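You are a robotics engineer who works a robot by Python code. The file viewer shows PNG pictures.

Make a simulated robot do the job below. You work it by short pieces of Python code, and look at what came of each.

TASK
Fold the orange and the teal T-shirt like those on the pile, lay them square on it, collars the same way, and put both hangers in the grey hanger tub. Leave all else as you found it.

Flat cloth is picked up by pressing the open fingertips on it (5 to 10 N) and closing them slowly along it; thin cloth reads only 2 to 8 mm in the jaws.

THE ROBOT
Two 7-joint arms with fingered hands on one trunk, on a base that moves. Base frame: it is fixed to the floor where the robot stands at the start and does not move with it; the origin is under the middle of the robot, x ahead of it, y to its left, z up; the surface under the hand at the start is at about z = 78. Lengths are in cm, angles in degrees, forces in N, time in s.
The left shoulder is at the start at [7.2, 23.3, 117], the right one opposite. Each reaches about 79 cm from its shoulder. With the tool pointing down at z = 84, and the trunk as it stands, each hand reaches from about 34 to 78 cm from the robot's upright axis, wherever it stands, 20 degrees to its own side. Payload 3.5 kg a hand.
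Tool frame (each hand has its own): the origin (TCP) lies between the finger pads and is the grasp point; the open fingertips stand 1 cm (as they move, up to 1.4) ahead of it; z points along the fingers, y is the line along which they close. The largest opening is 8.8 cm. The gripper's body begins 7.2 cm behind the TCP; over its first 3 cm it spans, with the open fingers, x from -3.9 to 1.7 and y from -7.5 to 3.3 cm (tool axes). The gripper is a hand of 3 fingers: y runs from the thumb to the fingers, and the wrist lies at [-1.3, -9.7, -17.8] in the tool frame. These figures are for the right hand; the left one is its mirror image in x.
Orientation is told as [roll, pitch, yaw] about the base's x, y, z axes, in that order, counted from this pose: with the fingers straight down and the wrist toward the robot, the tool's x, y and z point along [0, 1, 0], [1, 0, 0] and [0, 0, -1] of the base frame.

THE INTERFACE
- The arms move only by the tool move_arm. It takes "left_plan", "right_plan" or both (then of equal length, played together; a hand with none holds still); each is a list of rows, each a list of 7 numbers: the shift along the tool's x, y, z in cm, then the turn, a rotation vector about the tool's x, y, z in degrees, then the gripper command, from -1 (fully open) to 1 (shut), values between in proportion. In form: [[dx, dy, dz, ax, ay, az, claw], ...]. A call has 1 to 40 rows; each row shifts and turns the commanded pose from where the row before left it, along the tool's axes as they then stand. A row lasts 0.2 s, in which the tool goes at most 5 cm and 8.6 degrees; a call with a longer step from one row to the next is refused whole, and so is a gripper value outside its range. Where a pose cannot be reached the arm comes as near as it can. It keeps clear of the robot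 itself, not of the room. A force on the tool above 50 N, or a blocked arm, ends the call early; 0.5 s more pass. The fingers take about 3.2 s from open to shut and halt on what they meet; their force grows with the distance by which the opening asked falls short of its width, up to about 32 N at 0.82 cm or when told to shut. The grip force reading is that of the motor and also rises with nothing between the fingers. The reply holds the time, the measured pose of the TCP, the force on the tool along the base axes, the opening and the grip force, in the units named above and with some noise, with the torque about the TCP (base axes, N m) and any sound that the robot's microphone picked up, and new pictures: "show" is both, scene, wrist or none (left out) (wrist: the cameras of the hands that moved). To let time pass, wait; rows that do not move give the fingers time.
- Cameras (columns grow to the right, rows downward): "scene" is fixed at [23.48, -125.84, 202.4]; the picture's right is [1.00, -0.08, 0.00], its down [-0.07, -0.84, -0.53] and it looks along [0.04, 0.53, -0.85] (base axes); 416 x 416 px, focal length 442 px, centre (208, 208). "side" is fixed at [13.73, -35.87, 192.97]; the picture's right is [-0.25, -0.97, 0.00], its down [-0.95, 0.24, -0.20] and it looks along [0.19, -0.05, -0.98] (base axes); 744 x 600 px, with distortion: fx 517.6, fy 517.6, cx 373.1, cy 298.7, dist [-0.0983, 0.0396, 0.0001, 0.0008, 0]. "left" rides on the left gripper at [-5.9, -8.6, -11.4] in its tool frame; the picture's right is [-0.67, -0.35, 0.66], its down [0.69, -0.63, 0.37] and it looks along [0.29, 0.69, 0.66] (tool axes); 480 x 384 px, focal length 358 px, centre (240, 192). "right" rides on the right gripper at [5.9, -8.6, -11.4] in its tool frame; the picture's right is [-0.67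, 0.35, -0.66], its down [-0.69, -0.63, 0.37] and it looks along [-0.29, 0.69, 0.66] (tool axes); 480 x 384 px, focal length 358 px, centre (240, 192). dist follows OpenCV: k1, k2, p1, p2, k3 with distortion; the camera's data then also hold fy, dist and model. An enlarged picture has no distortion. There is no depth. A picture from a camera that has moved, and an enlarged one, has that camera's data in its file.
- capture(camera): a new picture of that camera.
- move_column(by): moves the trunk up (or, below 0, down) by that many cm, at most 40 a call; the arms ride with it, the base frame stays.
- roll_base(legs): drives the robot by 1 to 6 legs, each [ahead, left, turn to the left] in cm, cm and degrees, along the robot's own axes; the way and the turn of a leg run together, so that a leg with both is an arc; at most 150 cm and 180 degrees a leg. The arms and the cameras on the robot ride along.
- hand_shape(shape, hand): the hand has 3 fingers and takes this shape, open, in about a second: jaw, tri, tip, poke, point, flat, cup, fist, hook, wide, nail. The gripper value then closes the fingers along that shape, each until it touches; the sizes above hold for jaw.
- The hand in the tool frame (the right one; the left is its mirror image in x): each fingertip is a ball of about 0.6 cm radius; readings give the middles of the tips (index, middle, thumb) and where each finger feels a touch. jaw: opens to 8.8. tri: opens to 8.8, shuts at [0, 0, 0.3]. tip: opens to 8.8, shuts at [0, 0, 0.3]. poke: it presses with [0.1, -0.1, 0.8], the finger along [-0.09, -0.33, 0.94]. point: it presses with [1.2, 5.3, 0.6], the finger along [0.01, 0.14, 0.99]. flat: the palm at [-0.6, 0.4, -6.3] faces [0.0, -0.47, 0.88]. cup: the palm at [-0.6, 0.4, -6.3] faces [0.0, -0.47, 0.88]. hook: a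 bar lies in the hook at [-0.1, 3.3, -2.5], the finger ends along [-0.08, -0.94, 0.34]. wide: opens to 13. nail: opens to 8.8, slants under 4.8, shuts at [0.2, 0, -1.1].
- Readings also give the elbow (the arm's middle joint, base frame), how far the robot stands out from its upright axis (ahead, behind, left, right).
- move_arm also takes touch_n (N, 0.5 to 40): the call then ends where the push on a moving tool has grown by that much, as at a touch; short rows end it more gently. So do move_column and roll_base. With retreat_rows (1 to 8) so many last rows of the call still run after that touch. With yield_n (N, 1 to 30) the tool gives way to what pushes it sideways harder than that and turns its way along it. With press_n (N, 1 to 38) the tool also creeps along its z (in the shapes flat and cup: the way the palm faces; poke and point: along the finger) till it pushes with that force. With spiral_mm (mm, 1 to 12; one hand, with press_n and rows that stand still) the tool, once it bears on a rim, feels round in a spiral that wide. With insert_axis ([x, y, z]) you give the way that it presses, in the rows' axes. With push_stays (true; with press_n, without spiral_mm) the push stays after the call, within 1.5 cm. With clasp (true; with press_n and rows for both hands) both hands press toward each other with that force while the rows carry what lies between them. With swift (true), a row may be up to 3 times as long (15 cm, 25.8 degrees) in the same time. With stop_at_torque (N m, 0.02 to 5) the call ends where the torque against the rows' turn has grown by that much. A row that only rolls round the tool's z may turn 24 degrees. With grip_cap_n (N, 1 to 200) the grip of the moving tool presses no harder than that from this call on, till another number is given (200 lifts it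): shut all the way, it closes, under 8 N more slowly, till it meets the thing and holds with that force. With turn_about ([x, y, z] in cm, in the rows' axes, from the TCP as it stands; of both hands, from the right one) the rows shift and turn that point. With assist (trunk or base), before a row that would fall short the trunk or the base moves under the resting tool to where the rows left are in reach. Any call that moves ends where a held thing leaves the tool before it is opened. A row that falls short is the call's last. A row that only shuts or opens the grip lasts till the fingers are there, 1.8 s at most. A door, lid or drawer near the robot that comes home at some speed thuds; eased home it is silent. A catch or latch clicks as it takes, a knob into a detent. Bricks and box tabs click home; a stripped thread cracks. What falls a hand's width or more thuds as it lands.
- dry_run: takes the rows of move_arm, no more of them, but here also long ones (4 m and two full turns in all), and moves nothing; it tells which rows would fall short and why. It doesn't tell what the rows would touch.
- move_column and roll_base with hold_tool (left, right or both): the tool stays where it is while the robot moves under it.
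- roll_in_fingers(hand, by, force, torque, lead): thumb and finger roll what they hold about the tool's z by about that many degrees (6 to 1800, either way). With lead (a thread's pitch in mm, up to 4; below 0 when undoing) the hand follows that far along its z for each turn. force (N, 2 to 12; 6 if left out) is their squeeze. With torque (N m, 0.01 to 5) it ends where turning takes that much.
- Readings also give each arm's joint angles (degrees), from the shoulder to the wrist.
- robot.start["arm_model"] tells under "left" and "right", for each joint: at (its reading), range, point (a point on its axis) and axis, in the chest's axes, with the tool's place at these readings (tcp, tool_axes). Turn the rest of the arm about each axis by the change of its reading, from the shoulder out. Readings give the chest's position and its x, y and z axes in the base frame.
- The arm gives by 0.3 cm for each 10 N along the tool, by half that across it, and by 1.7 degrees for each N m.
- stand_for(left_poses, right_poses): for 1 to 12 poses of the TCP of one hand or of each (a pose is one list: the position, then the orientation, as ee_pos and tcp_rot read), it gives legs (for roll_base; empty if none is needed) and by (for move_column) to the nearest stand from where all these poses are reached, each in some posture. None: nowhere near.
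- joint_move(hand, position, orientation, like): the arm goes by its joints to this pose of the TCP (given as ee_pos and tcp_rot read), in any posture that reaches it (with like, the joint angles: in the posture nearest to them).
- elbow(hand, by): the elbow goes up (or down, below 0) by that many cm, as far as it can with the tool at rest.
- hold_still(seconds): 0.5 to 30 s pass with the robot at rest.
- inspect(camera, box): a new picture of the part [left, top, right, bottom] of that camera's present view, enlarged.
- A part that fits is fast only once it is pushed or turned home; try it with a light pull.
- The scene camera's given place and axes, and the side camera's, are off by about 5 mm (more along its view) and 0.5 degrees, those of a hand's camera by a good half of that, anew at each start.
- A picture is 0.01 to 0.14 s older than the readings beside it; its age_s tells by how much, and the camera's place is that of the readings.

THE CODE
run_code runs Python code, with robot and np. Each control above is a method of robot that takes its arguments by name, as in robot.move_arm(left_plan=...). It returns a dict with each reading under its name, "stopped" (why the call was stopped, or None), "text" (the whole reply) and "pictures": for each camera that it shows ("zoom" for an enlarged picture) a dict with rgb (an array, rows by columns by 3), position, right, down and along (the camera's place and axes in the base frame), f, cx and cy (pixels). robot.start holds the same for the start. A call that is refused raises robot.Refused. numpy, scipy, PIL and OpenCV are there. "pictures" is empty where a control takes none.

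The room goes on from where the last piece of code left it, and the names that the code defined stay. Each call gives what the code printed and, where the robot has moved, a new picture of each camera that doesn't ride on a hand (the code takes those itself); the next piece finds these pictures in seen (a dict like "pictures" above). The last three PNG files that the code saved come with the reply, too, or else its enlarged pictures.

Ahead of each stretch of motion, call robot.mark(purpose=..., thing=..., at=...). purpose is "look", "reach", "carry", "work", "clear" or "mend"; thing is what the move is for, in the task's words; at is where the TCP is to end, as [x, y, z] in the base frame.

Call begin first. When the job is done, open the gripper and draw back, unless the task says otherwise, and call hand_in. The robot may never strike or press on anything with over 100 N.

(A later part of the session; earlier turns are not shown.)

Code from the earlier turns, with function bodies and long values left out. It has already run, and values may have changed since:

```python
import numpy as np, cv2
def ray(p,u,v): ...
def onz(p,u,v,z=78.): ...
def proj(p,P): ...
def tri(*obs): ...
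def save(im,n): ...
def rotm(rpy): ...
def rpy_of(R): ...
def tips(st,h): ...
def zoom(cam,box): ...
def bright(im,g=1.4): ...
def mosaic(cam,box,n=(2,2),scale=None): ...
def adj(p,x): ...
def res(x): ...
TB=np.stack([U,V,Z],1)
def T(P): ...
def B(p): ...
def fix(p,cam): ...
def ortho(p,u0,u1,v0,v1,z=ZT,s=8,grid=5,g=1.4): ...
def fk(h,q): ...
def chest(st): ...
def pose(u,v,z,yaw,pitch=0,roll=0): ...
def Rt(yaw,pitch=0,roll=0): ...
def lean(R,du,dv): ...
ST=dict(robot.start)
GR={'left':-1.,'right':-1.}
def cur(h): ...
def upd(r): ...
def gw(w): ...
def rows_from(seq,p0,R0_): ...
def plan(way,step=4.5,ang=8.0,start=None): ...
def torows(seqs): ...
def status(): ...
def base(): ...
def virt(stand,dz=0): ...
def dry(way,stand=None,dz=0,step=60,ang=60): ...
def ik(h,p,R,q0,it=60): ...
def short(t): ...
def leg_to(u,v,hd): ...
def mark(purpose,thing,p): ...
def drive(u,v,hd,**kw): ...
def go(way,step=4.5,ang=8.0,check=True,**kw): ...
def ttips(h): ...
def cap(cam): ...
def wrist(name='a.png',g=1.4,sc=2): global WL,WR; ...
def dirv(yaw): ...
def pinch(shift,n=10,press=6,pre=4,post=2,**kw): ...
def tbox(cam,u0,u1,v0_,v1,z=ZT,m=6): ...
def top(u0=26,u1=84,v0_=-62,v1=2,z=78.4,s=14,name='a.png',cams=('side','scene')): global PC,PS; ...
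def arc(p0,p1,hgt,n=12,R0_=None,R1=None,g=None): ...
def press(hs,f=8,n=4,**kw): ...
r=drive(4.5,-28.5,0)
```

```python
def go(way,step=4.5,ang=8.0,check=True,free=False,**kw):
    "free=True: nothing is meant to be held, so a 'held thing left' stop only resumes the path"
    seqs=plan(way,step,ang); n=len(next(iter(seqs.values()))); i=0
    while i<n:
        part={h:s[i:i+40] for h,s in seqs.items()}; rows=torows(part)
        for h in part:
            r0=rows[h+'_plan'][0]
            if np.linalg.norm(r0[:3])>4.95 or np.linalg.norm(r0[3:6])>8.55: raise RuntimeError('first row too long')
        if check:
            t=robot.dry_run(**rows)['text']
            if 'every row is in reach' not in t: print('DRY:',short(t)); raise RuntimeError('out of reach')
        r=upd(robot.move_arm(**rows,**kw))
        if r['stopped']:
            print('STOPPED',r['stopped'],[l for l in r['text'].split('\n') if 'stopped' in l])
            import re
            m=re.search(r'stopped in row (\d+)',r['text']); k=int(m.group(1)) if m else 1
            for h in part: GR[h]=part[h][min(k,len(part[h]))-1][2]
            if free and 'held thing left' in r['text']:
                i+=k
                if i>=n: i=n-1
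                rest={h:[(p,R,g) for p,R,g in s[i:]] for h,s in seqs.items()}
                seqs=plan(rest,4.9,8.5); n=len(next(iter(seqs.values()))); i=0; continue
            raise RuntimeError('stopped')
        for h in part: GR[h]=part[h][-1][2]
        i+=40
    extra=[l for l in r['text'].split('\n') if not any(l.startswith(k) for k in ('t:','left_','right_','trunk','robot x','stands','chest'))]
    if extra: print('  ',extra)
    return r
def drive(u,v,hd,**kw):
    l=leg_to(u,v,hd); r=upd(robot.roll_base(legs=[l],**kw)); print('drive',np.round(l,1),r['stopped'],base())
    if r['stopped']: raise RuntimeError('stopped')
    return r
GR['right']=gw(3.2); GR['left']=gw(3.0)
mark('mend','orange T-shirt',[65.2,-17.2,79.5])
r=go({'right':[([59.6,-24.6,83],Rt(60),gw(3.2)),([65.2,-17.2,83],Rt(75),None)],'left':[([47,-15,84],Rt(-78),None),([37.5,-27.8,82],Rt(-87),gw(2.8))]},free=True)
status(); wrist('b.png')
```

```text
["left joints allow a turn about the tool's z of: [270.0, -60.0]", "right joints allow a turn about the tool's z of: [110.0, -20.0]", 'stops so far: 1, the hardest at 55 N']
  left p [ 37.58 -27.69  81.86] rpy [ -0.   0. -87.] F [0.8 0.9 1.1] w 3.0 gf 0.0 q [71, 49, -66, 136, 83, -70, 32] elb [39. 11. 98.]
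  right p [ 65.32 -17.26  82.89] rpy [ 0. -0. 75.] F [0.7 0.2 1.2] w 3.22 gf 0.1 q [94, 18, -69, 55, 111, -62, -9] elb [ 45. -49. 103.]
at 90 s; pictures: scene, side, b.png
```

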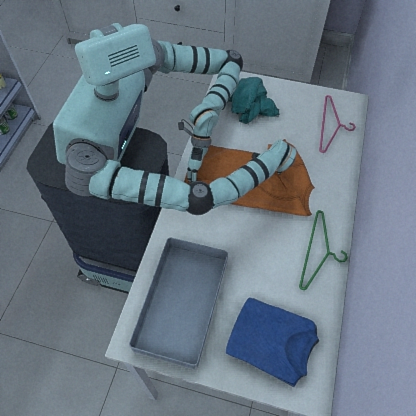

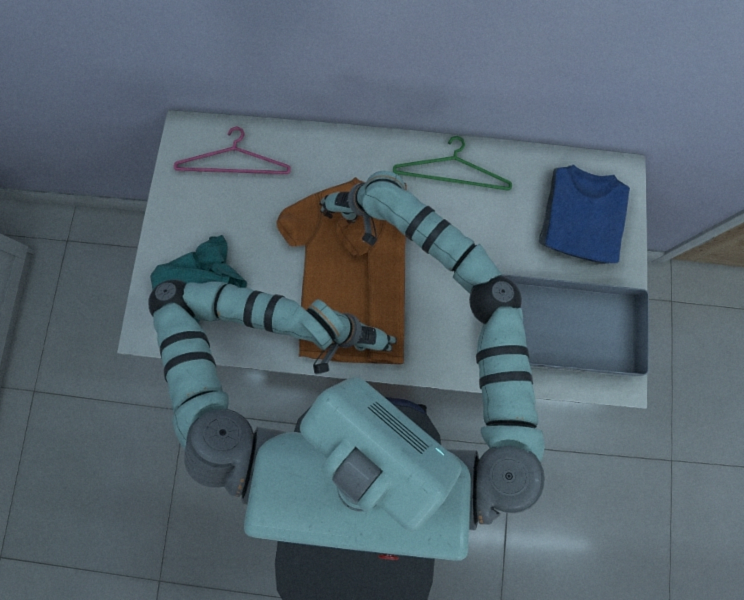

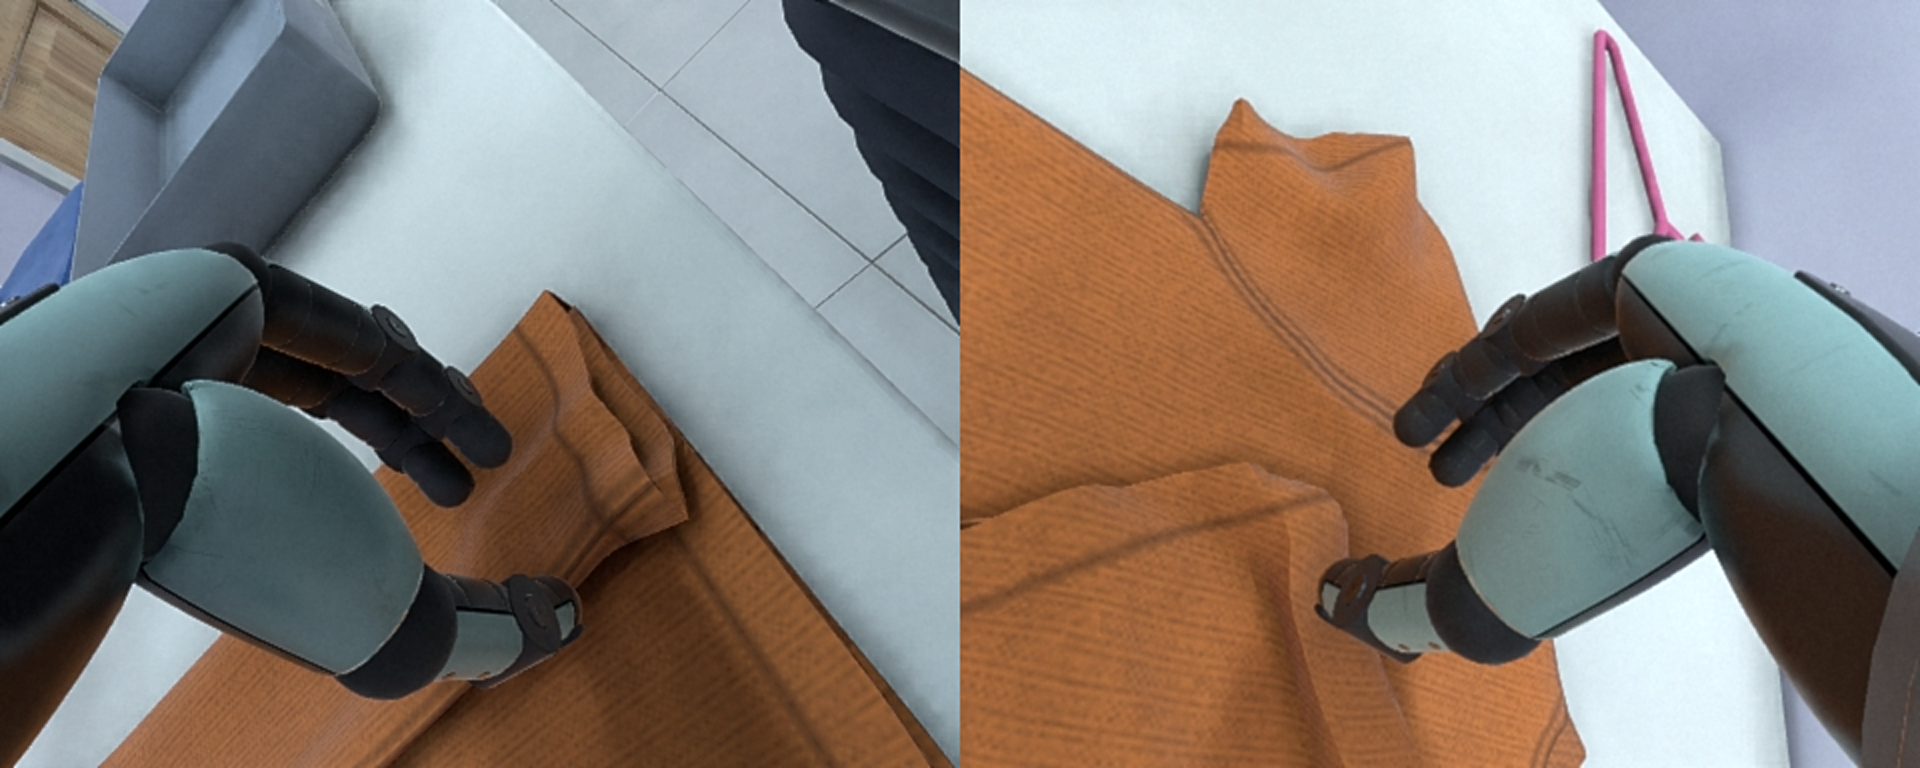

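```python
def clamp(hs,shift=None,n=8,cap_n=12):
    way={}
    for h in hs:
        p,R=cur(h); way[h]=[(p+R[:,1]*(shift or {}).get(h,0),None,1.,n),(None,None,None,2)]
    return go(way,grip_cap_n=cap_n)
r=go({'right':[([65.0,-17.3,79.55],None,None,3)],'left':[([37.3,-27.7,79.5],None,None,3)]})
r=clamp(['left','right'],{'left':0.6,'right':-0.5}); status()
assert min(ST['left_grip_width'],ST['right_grip_width'])>0.2
pl,Rl=cur('left'); pr,Rr=cur('right'); PL0,PR0=pl.copy(),pr.copy()
r=go({'left':arc(pl,[38.2,-41.6,79.9],5.0,14),'right':arc(pr,[67.0,-47.0,80.0],11.5,14)}); status(); wrist('b.png'); top(v0_=-58,v1=4)
```

```text
["left joints allow a turn about the tool's z of: [270.0, -70.0]", "right joints allow a turn about the tool's z of: [110.0, -20.0]", 'stops so far: 1, the hardest at 55 N']
   ["left joints allow a turn about the tool's z of: [270.0, -70.0]", "right joints allow a turn about the tool's z of: [110.0, -20.0]", 'stops so far: 1, the hardest at 55 N']
  left p [ 37.42 -28.3   79.45] rpy [ -0.   0. -87.] F [-0.3  0.8  0.2] w 0.93 gf 12.1 q [68, 47, -68, 134, 78, -70, 31] elb [39. 10. 96.]
  right p [ 64.87 -17.79  79.59] rpy [ 0. -0. 75.] F [ 1.3  0.6 -1.1] w 0.63 gf 11.9 q [90, 17, -70, 55, 108, -59, -10] elb [ 45. -49. 101.]
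   ["left joints allow a turn about the tool's z of: [140.0, -80.0]", "right joints allow a turn about the tool's z of: [150.0, -50.0]", 'stops so far: 1, the hardest at 55 N']
  left p [ 38.09 -41.7   79.96] rpy [  0.   0. -87.] F [ 0.2 -0.   0.8] w 0.93 gf 11.8 q [78, 22, -72, 114, 76, -73, 40] elb [43. -4. 96.]
  right p [ 66.93 -46.95  80.13] rpy [ 0. -0. 75.] F [-0.   2.4 -0.8] w 0.63 gf 11.7 q [74, 53, -57, 71, 126, -72, -32] elb [ 39. -69. 101.]
at 98 s; pictures: scene, side, b.png, a.png
```

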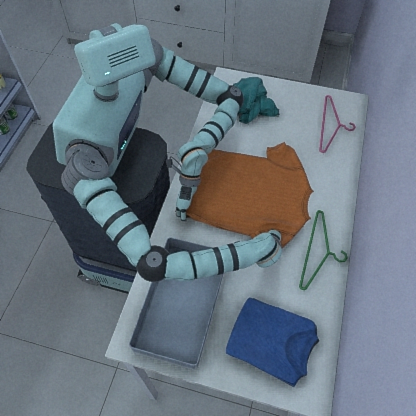

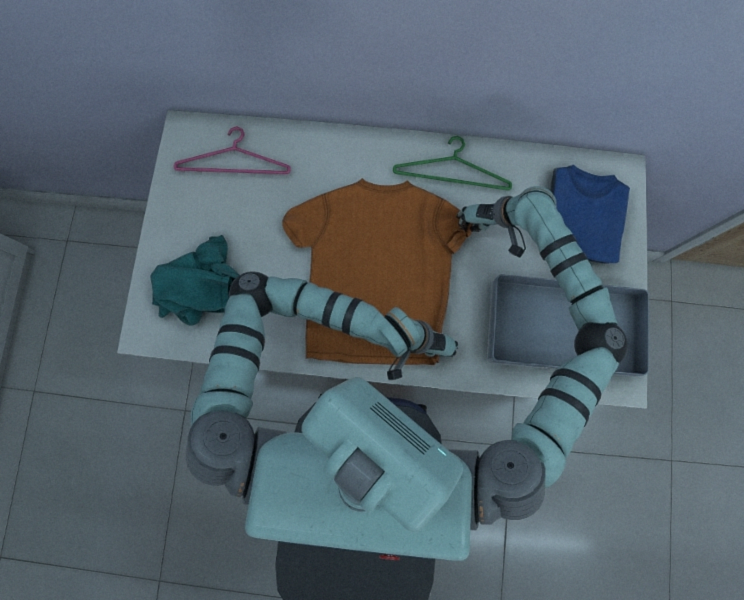

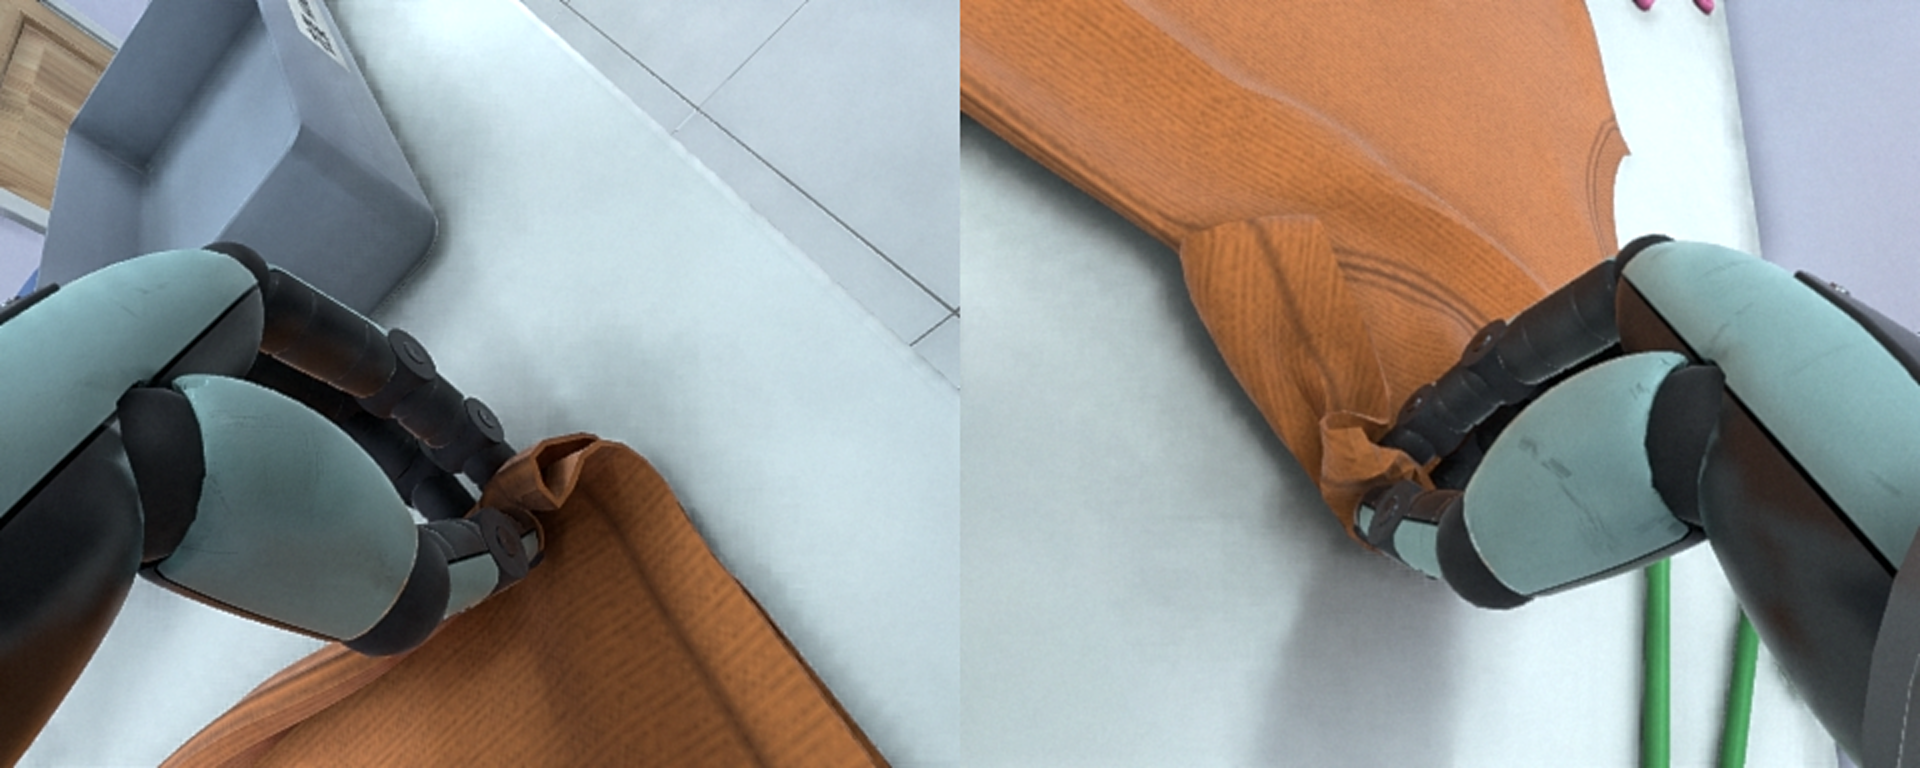

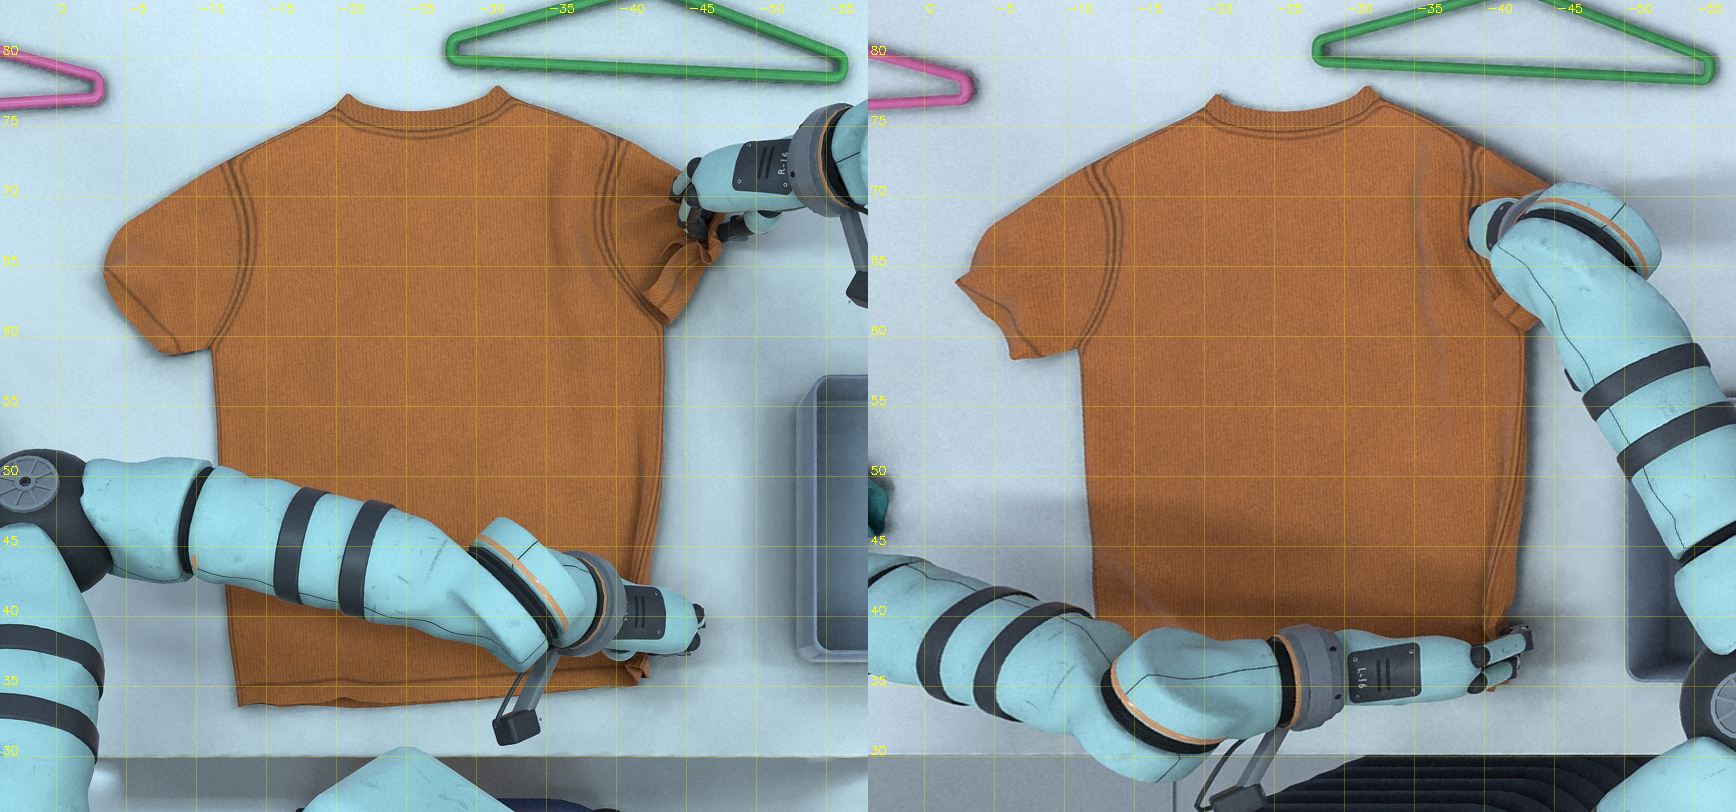

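```python
pl,Rl=cur('left'); pr,Rr=cur('right')
mark('work','orange T-shirt',[65.3,-23.8,80])
r=go({'left':arc(pl,[37.6,-34.2,79.9],3.0,14),'right':arc(pr,[65.3,-24.0,80.0],7.5,14)}); status(); wrist('b.png'); top(v0_=-50,v1=4)
```

```text
["left joints allow a turn about the tool's z of: [270.0, -70.0]", "right joints allow a turn about the tool's z of: [140.0, -30.0]", 'stops so far: 1, the hardest at 55 N']
  left p [ 37.63 -34.07  79.96] rpy [  0.  -0. -87.] F [-0.3  0.6  1.6] w 0.93 gf 12.1 q [73, 36, -70, 127, 76, -72, 38] elb [41.  4. 96.]
  right p [ 65.36 -24.06  79.9 ] rpy [ 0. -0. 75.] F [-0.   1.6  0.8] w 0.63 gf 11.8 q [86, 28, -68, 65, 109, -60, -11] elb [ 45. -55. 101.]
at 102 s; pictures: scene, side, b.png, a.png
```

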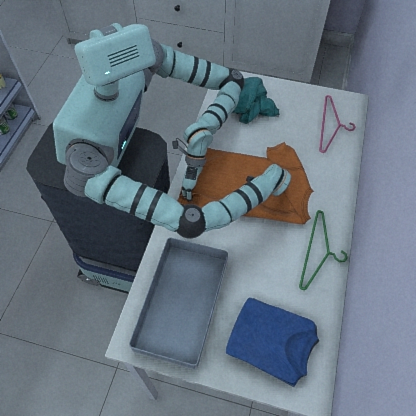

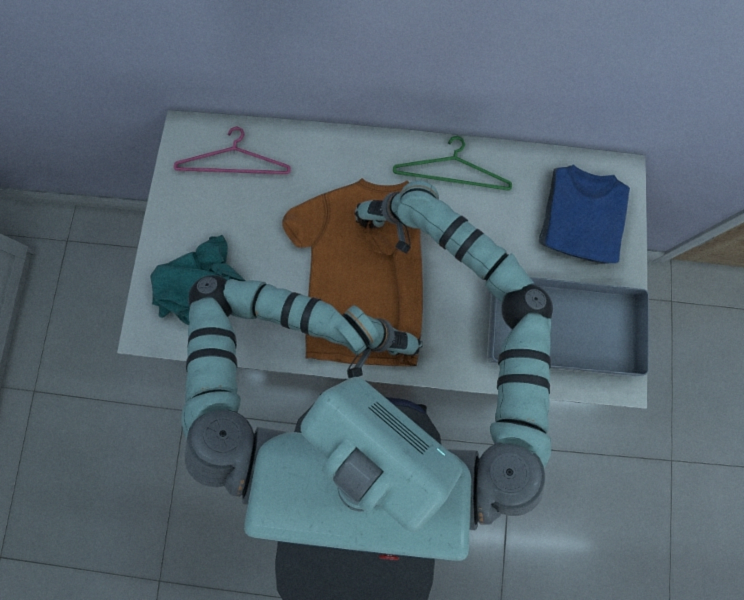

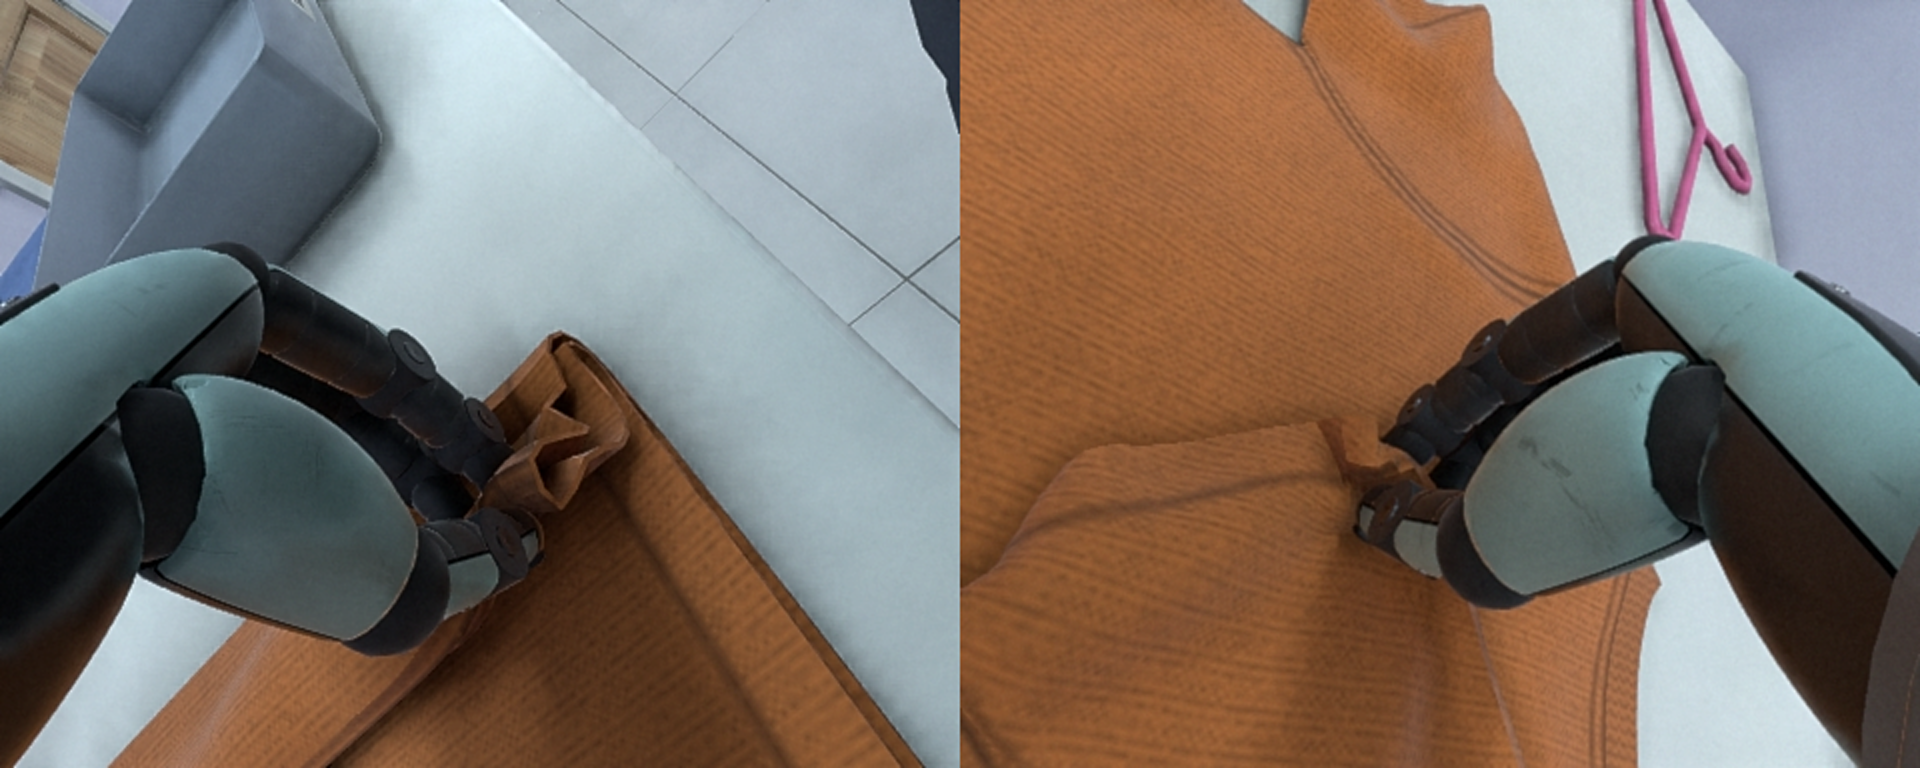

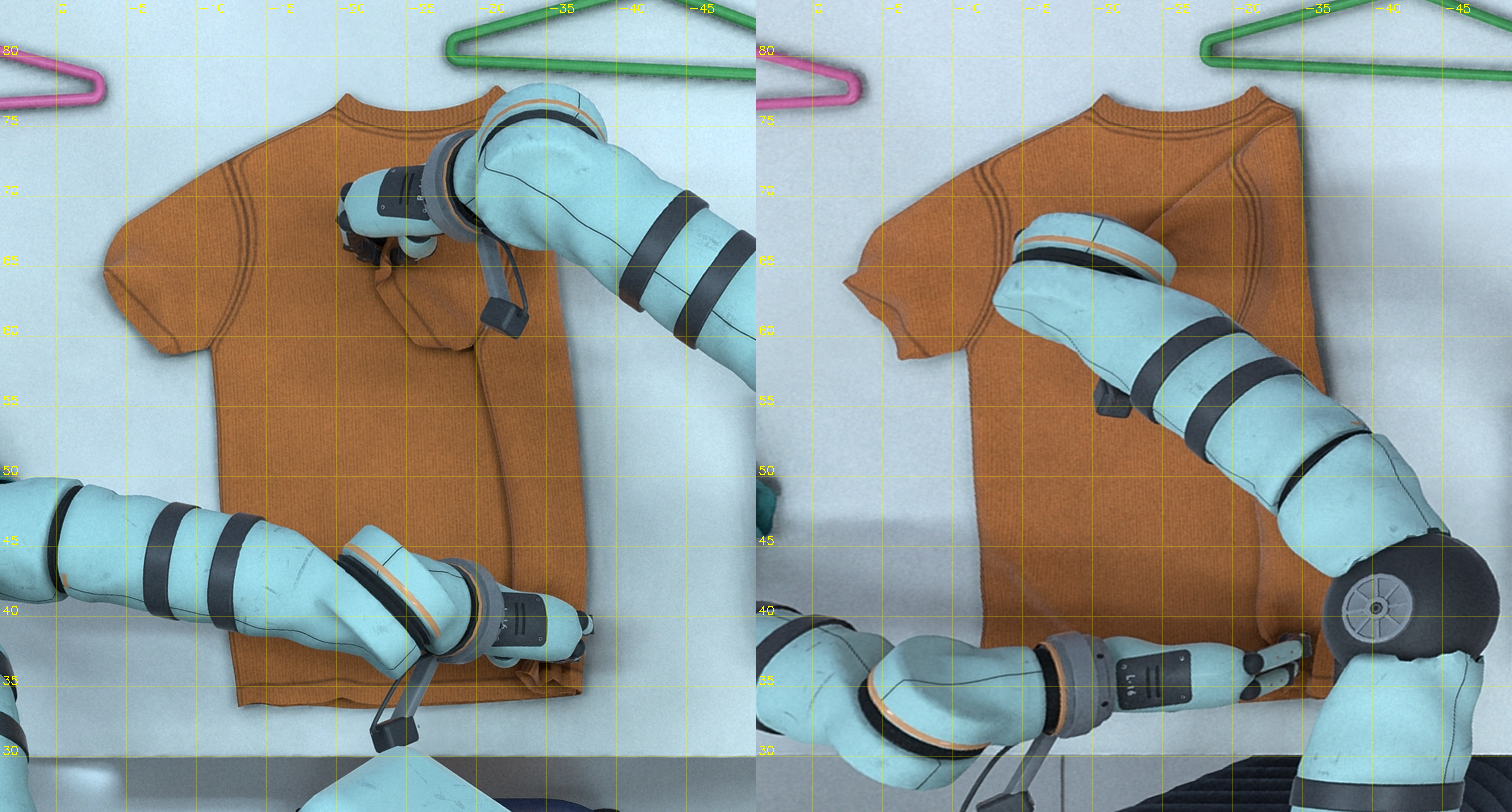

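```python
mark('clear','orange T-shirt',[64,-21,85])
r=go({'left':[([37.5,-33.6,80.2],None,gw(2.4),5),([37.5,-32.5,84.5],None,None,2)],'right':[([65.2,-23.5,80.3],None,gw(2.4),5),([65,-22,85],None,None,2)]},free=True)
way={'left':[([41,-16,88],Rt(-85),gw(3.0)),([50,-2,88],Rt(-82),None),([59,0,87],Rt(-82),None),([63.5,-3.5,85],Rt(-82),None)],
     'right':[([60,-30,88],Rt(110),gw(3.0)),([50,-32,88],Rt(165),None),([41,-25,87],Rt(220),None),([37,-14.2,82],Rt(272),None)]}
s=plan(way); print(len(s['left'])); print(short(robot.dry_run(**torows(s))['text'])); status()
def simq(seqs):
    c,Rc=chest(ST); out={}
    for h,s in seqs.items():
        q=np.array(ST[h+'_joint angles']); L=[]
        for p,R,g in s:
            q,e=ik(h,Rc.T@(B(p)-c),Rc.T@TB@R,q); P=T(c+fk(h,q)[2]@Rc.T); L.append((q.copy(),e,P,p,R))
        out[h]=L
    return out
def bodypts(h,P,p,R):
    sx=1 if h=='right' else -1
    pts=[(P[3]+(P[5]-P[3])*t,5.2) for t in np.linspace(0,1,8)]+[(P[1]+(P[3]-P[1])*t,5.5) for t in np.linspace(0.3,1,5)]
    for l,r_ in [((-1.3,-6.5,-13.5),4.8),((-1.2,-3,-9.5),3.5),((-1,0.5,-7.5),2.8),((-0.3,2.5,-3.5),1.6),((0,-3,-4),1.6),((0,0,-0.5),1.8),((5.9,-8.6,-11.4),2.2),((3,-8,-13),2.0)]:
        pts.append((p+R@(np.array(l)*[sx,1,1]),r_))
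    return np.array([a for a,b in pts]),np.array([b for a,b in pts])
def clearance(seqs):
    seqs=dict(seqs); n=len(next(iter(seqs.values())))
    for h in('left','right'):
        if h not in seqs: seqs[h]=[(*cur(h),0)]*n
    o=simq(seqs); d=[]; zl=[]
    for a,b in zip(o['left'],o['right']):
        A,ra=bodypts('left',*a[2:]); Bp,rb=bodypts('right',*b[2:])
        d.append((np.linalg.norm(A[:,None]-Bp[None],axis=2)-ra[:,None]-rb[None]).min())
        k=np.r_[0:16,19:21]; zl.append(min((A[k,2]-ra[k]).min(),(Bp[k,2]-rb[k]).min()))
    print('arm gap min %.1f at row %d/%d; lowest link z %.1f; ik err %.2f %.2f'%(min(d),np.argmin(d)+1,n,min(zl),max(a[1] for a in o['left']),max(a[1] for a in o['right'])),'end q',o['left'][-1][0].round(),o['right'][-1][0].round())
    return min(d)
clearance(s)
```

```text
["left joints allow a turn about the tool's z of: [130.0, -80.0]", "right joints allow a turn about the tool's z of: [130.0, -30.0]", 'stops so far: 1, the hardest at 55 N']
26
right hand would fall short: row 14, 15, 16, 17, 18, 19, 20, 21, 22, 23, 24, 25, 26 (row 14: joint 5 at its end (1 is at the shoulder); short by 1.5 cm and 7.0 degrees; no clear posture reaches the last pose from here; it does with the base -7.1 cm ahead and 7.1 to the left and the trunk moved by -15.0; with assist the robot looks for a place from which the rows are in reach)
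  left p [ 37.51 -32.51  84.55] rpy [  0.  -0. -87.] F [-0.6 -0.7  0.2] w 2.41 gf 0.1 q [78, 40, -67, 132, 84, -74, 41] elb [42.  5. 99.]
  right p [ 64.96 -21.91  85.04] rpy [ 0. -0. 75.] F [-0.4  1.8  0.8] w 2.44 gf 0.0 q [92, 27, -68, 66, 111, -64, -5] elb [ 45. -54. 104.]
arm gap min 4.4 at row 26/26; lowest link z 86.7; ik err 0.02 2.83 end q [ 72.  64. -53.  77. 137. -83. -37.] [ 116.  -12.  -91.   68.  158. -138. -118.]
at 104 s; pictures: scene, side
```

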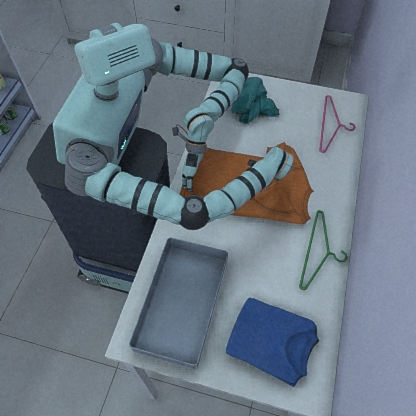

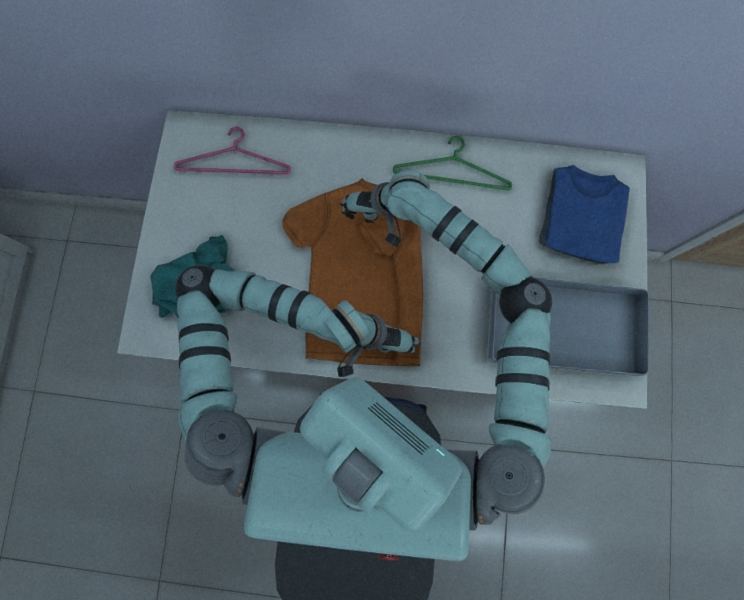

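```python
for yr in (-86,-60,-40):
    way={'left':[([41,-16,88],Rt(-85),gw(3.0)),([50,-2,88],Rt(-82),None),([59,0,87],Rt(-82),None),([63.5,-3.5,80],Rt(-82),None),([64,-18,90],lean(Rt(-86),0,20),None),([65,-31,81],lean(Rt(-86),0,40),None)],
     'right':[([60,-30,88],Rt(40),gw(3.0)),([52,-30,88],Rt(0),None),([43,-24,87],Rt(yr/2),None),([37,-14.2,79.3],Rt(yr),None),([37,-20,84],lean(Rt(yr),0,25),None),([37,-26,80.3],lean(Rt(yr),0,50),None)]}
    s=plan(way,9,16); print(yr,len(s['left']),short(robot.dry_run(**torows(s))['text'])); clearance(s)
```

```text
-86 16 left hand would fall short: row 16 (row 16: the arm would meet the other arm; short by 2.8 cm and 4.0 degrees; the last pose is in reach with the trunk moved by -15.0 cm; with assist the robot looks for a place from which the rows are in reach) | right hand would fall short: row 9, 10, 11, 12, 13, 14, 15, 16 (row 9: the arm would meet the robot's body; short by 2.2 cm and 8.0 degrees; the last pose is in reach with t
arm gap min 5.3 at row 16/16; lowest link z 81.9; ik err 0.02 8.65 end q [103.  -1. -80.  20. 119. -99. -15.] [ 155.    4. -142.  132.  143.   15.  157.]
-60 14 left hand would fall short: row 14 (row 14: the arm would meet the other arm; short by 1.4 cm and 2.0 degrees; the last pose is in reach with the trunk moved by -15.0 cm; with assist the robot looks for a place from which the rows are in reach) | right hand would fall short: row 8, 9, 10, 11, 12, 13, 14 (row 8: the arm would meet the robot's body; short by 0.6 cm and 2.0 degrees; the last pose is in reach with the tr
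arm gap min 5.4 at row 10/14; lowest link z 81.6; ik err 0.02 2.38 end q [103.  -1. -80.  20. 119. -99. -15.] [ 167.  -14. -143.  138.  152.   42.  131.]
-40 14 left hand would fall short: row 14 (row 14: the arm would meet the other arm; short by 0.9 cm and 1.0 degrees; the last pose is in reach with the trunk moved by -15.0 cm; with assist the robot looks for a place from which the rows are in reach) | right hand would fall short: row 9, 10, 11, 12, 13, 14 (row 9: the arm would meet the robot's body; short by 6.0 cm and 9.0 degrees; another posture of the arm reaches the l
arm gap min 4.4 at row 10/14; lowest link z 81.5; ik err 0.02 5.74 end q [103.  -1. -80.  20. 119. -99. -15.] [ 166.  -21. -141.  141.  160.   63.  102.]
at 104 s; pictures: scene, side
```

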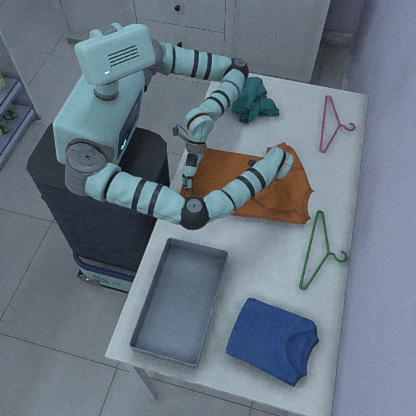

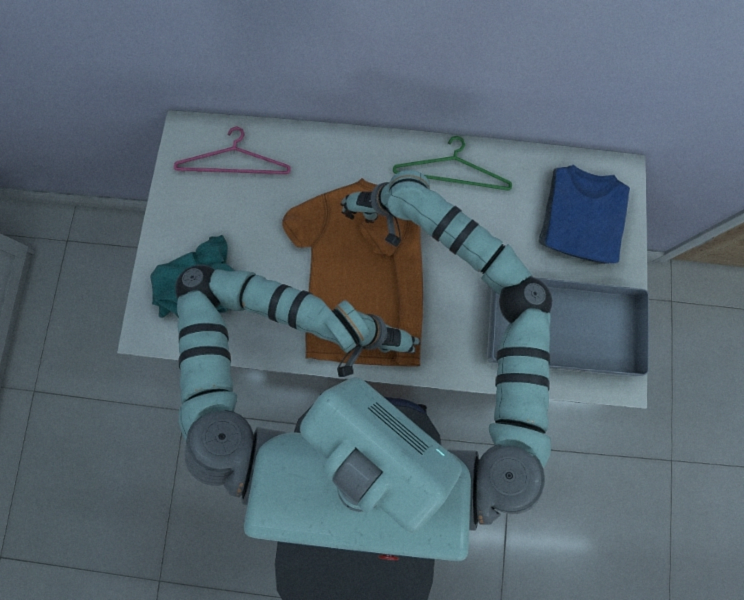

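```python
way={'left':[([37.6,-22,85],Rt(-86),gw(2.8)),([37.3,-14.3,82],Rt(-86),None)],
     'right':[([63,-24.5,83],Rt(66),gw(3.5)),([62.5,-26,80.3],Rt(60),None)]}
clearance(plan(way))
mark('reach','orange T-shirt',[37.3,-14.3,79])
r=go(way,free=True); status(); wrist('b.png'); top(v0_=-50,v1=4)
```

```text
arm gap min 12.0 at row 1/5; lowest link z 84.6; ik err 0.02 0.00 end q [ 29.  57. -21. 142. 105. -92.   8.] [ 87.  37. -75.  84.  91. -53.  21.]
   ["left joints allow a turn about the tool's z of: [220.0, 0.0]", "right joints allow a turn about the tool's z of: [130.0, -70.0]", 'stops so far: 1, the hardest at 55 N']
  left p [ 37.37 -14.29  81.98] rpy [ -0.   0. -86.] F [-0.7 -0.2  1.6] w 2.81 gf 0.1 q [55, 81, -56, 143, 98, -55, 0] elb [ 28.  22. 104.]
  right p [ 62.62 -26.01  80.23] rpy [ 0. -0. 60.] F [0.1 0.3 2.1] w 3.48 gf 0.0 q [88, 37, -76, 84, 91, -52, 21] elb [ 44. -60. 103.]
at 105 s; pictures: scene, side, b.png, a.png
```

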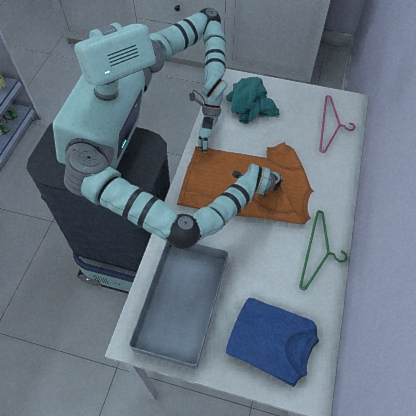

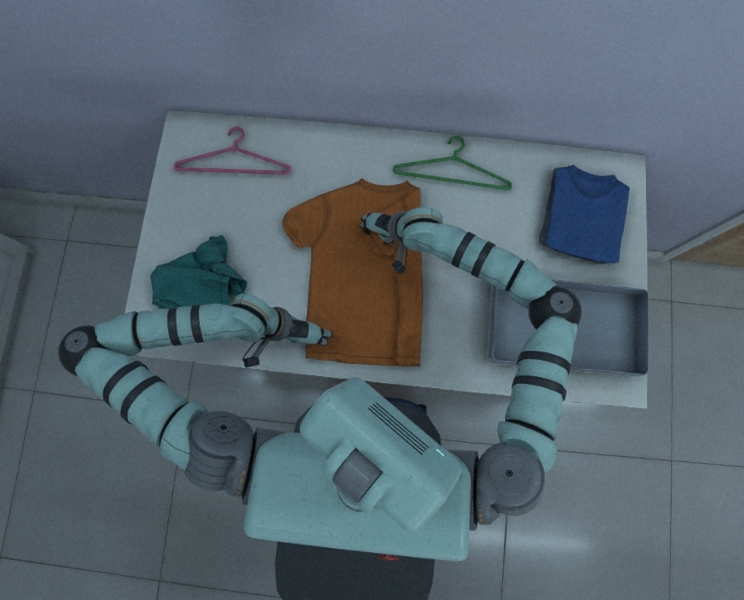

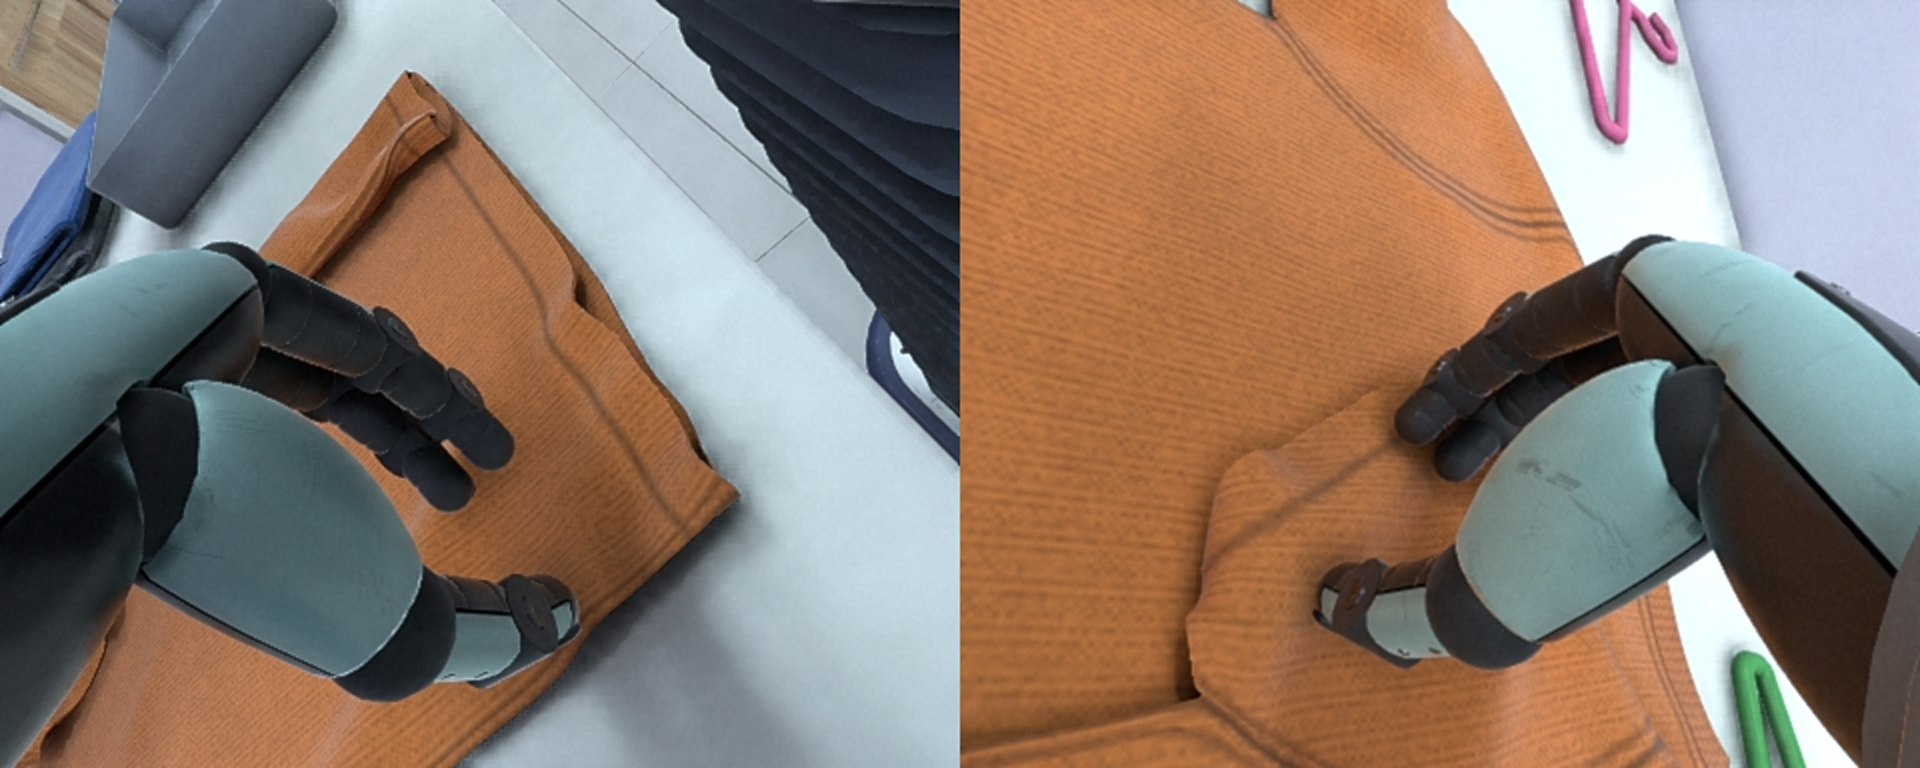

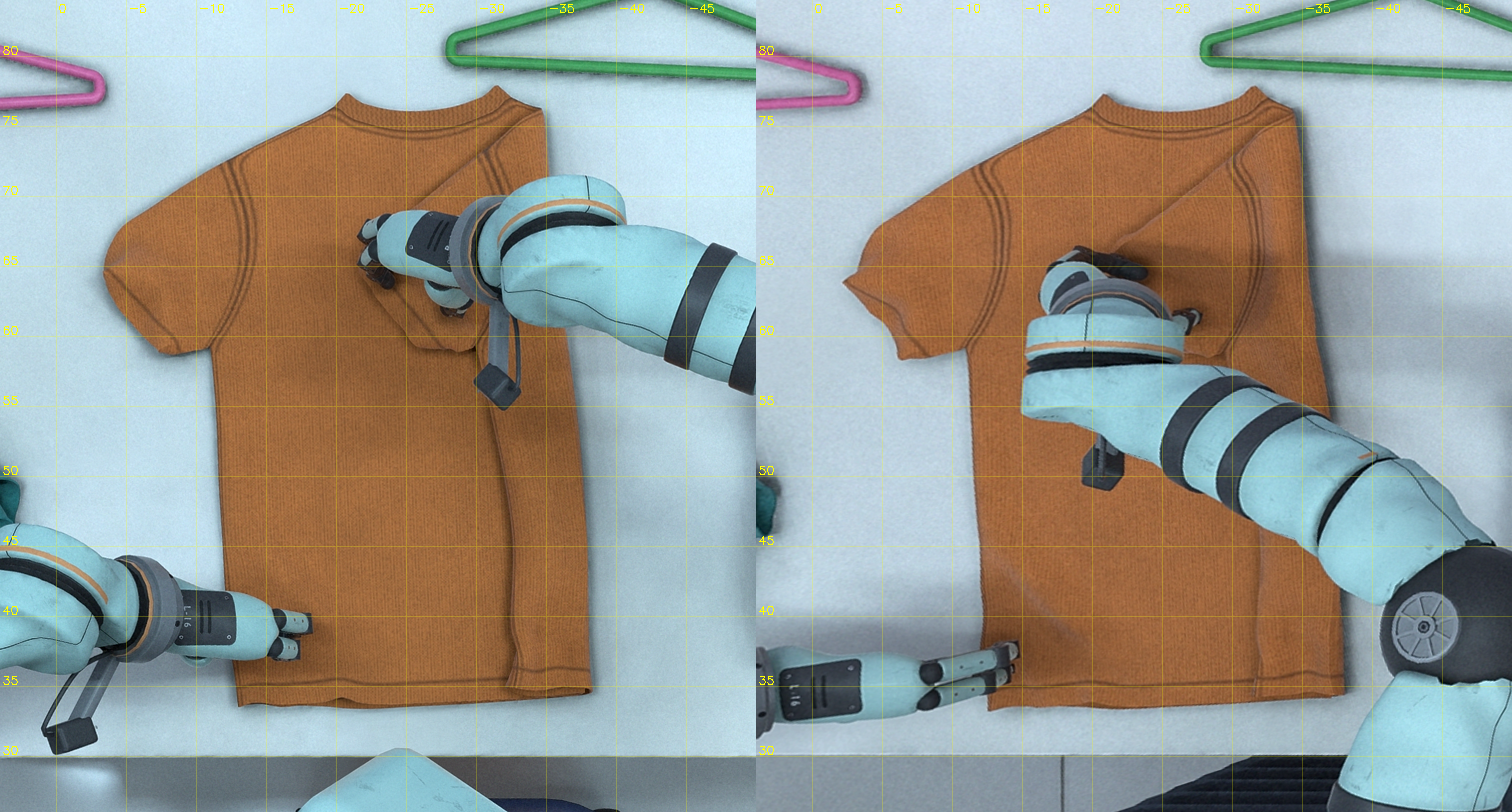

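```python
r=go({'left':[([38.3,-13.2,79.2],None,None,3)],'right':[([62.6,-26,79.55],None,None,3)]})
mark('work','orange T-shirt',[38.3,-14,79])
r=pinch({'left':1.1},n=8,pre=2,press=4,grip_cap_n=12); status(); print(ST['left_fingertips']); wrist('b.png')
pl,Rl=cur('left')
way={'left':arc(pl,[39.0,-25.3,80.6],4.0,12,Rl,lean(Rl,0,52))}
s=plan(way); print(short(robot.dry_run(**torows(s))['text'])); clearance(s)
```

```text
["left joints allow a turn about the tool's z of: [220.0, -10.0]", "right joints allow a turn about the tool's z of: [130.0, -70.0]", 'stops so far: 1, the hardest at 55 N']
['t: 110.0', "left joints allow a turn about the tool's z of: [230.0, -10.0]", 'stops so far: 1, the hardest at 55 N'] None
  left p [ 38.36 -14.45  79.03] rpy [ -0.   0. -86.] F [-1.1  2.3  5.7] w 0.89 gf 11.9 q [53, 77, -58, 139, 94, -54, -2] elb [ 29.  22. 102.]
  right p [ 62.5  -26.03  79.59] rpy [-0. -0. 60.] F [0.4 0.3 1.8] w 3.48 gf 0.1 q [87, 37, -76, 84, 90, -51, 21] elb [ 44. -60. 102.]
[[-0.53, 0.62, 0.14], [0.92, 0.86, 0.2], [-0.05, -0.47, 0.09]]
every row is in reach
arm gap min 6.5 at row 12/12; lowest link z 82.1; ik err 0.00 0.01 end q [ 103.   24.  -91.  110.  121. -107.   55.] [ 87.  37. -76.  83.  91. -51.  20.]
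at 110 s; pictures: scene, side, b.png
```

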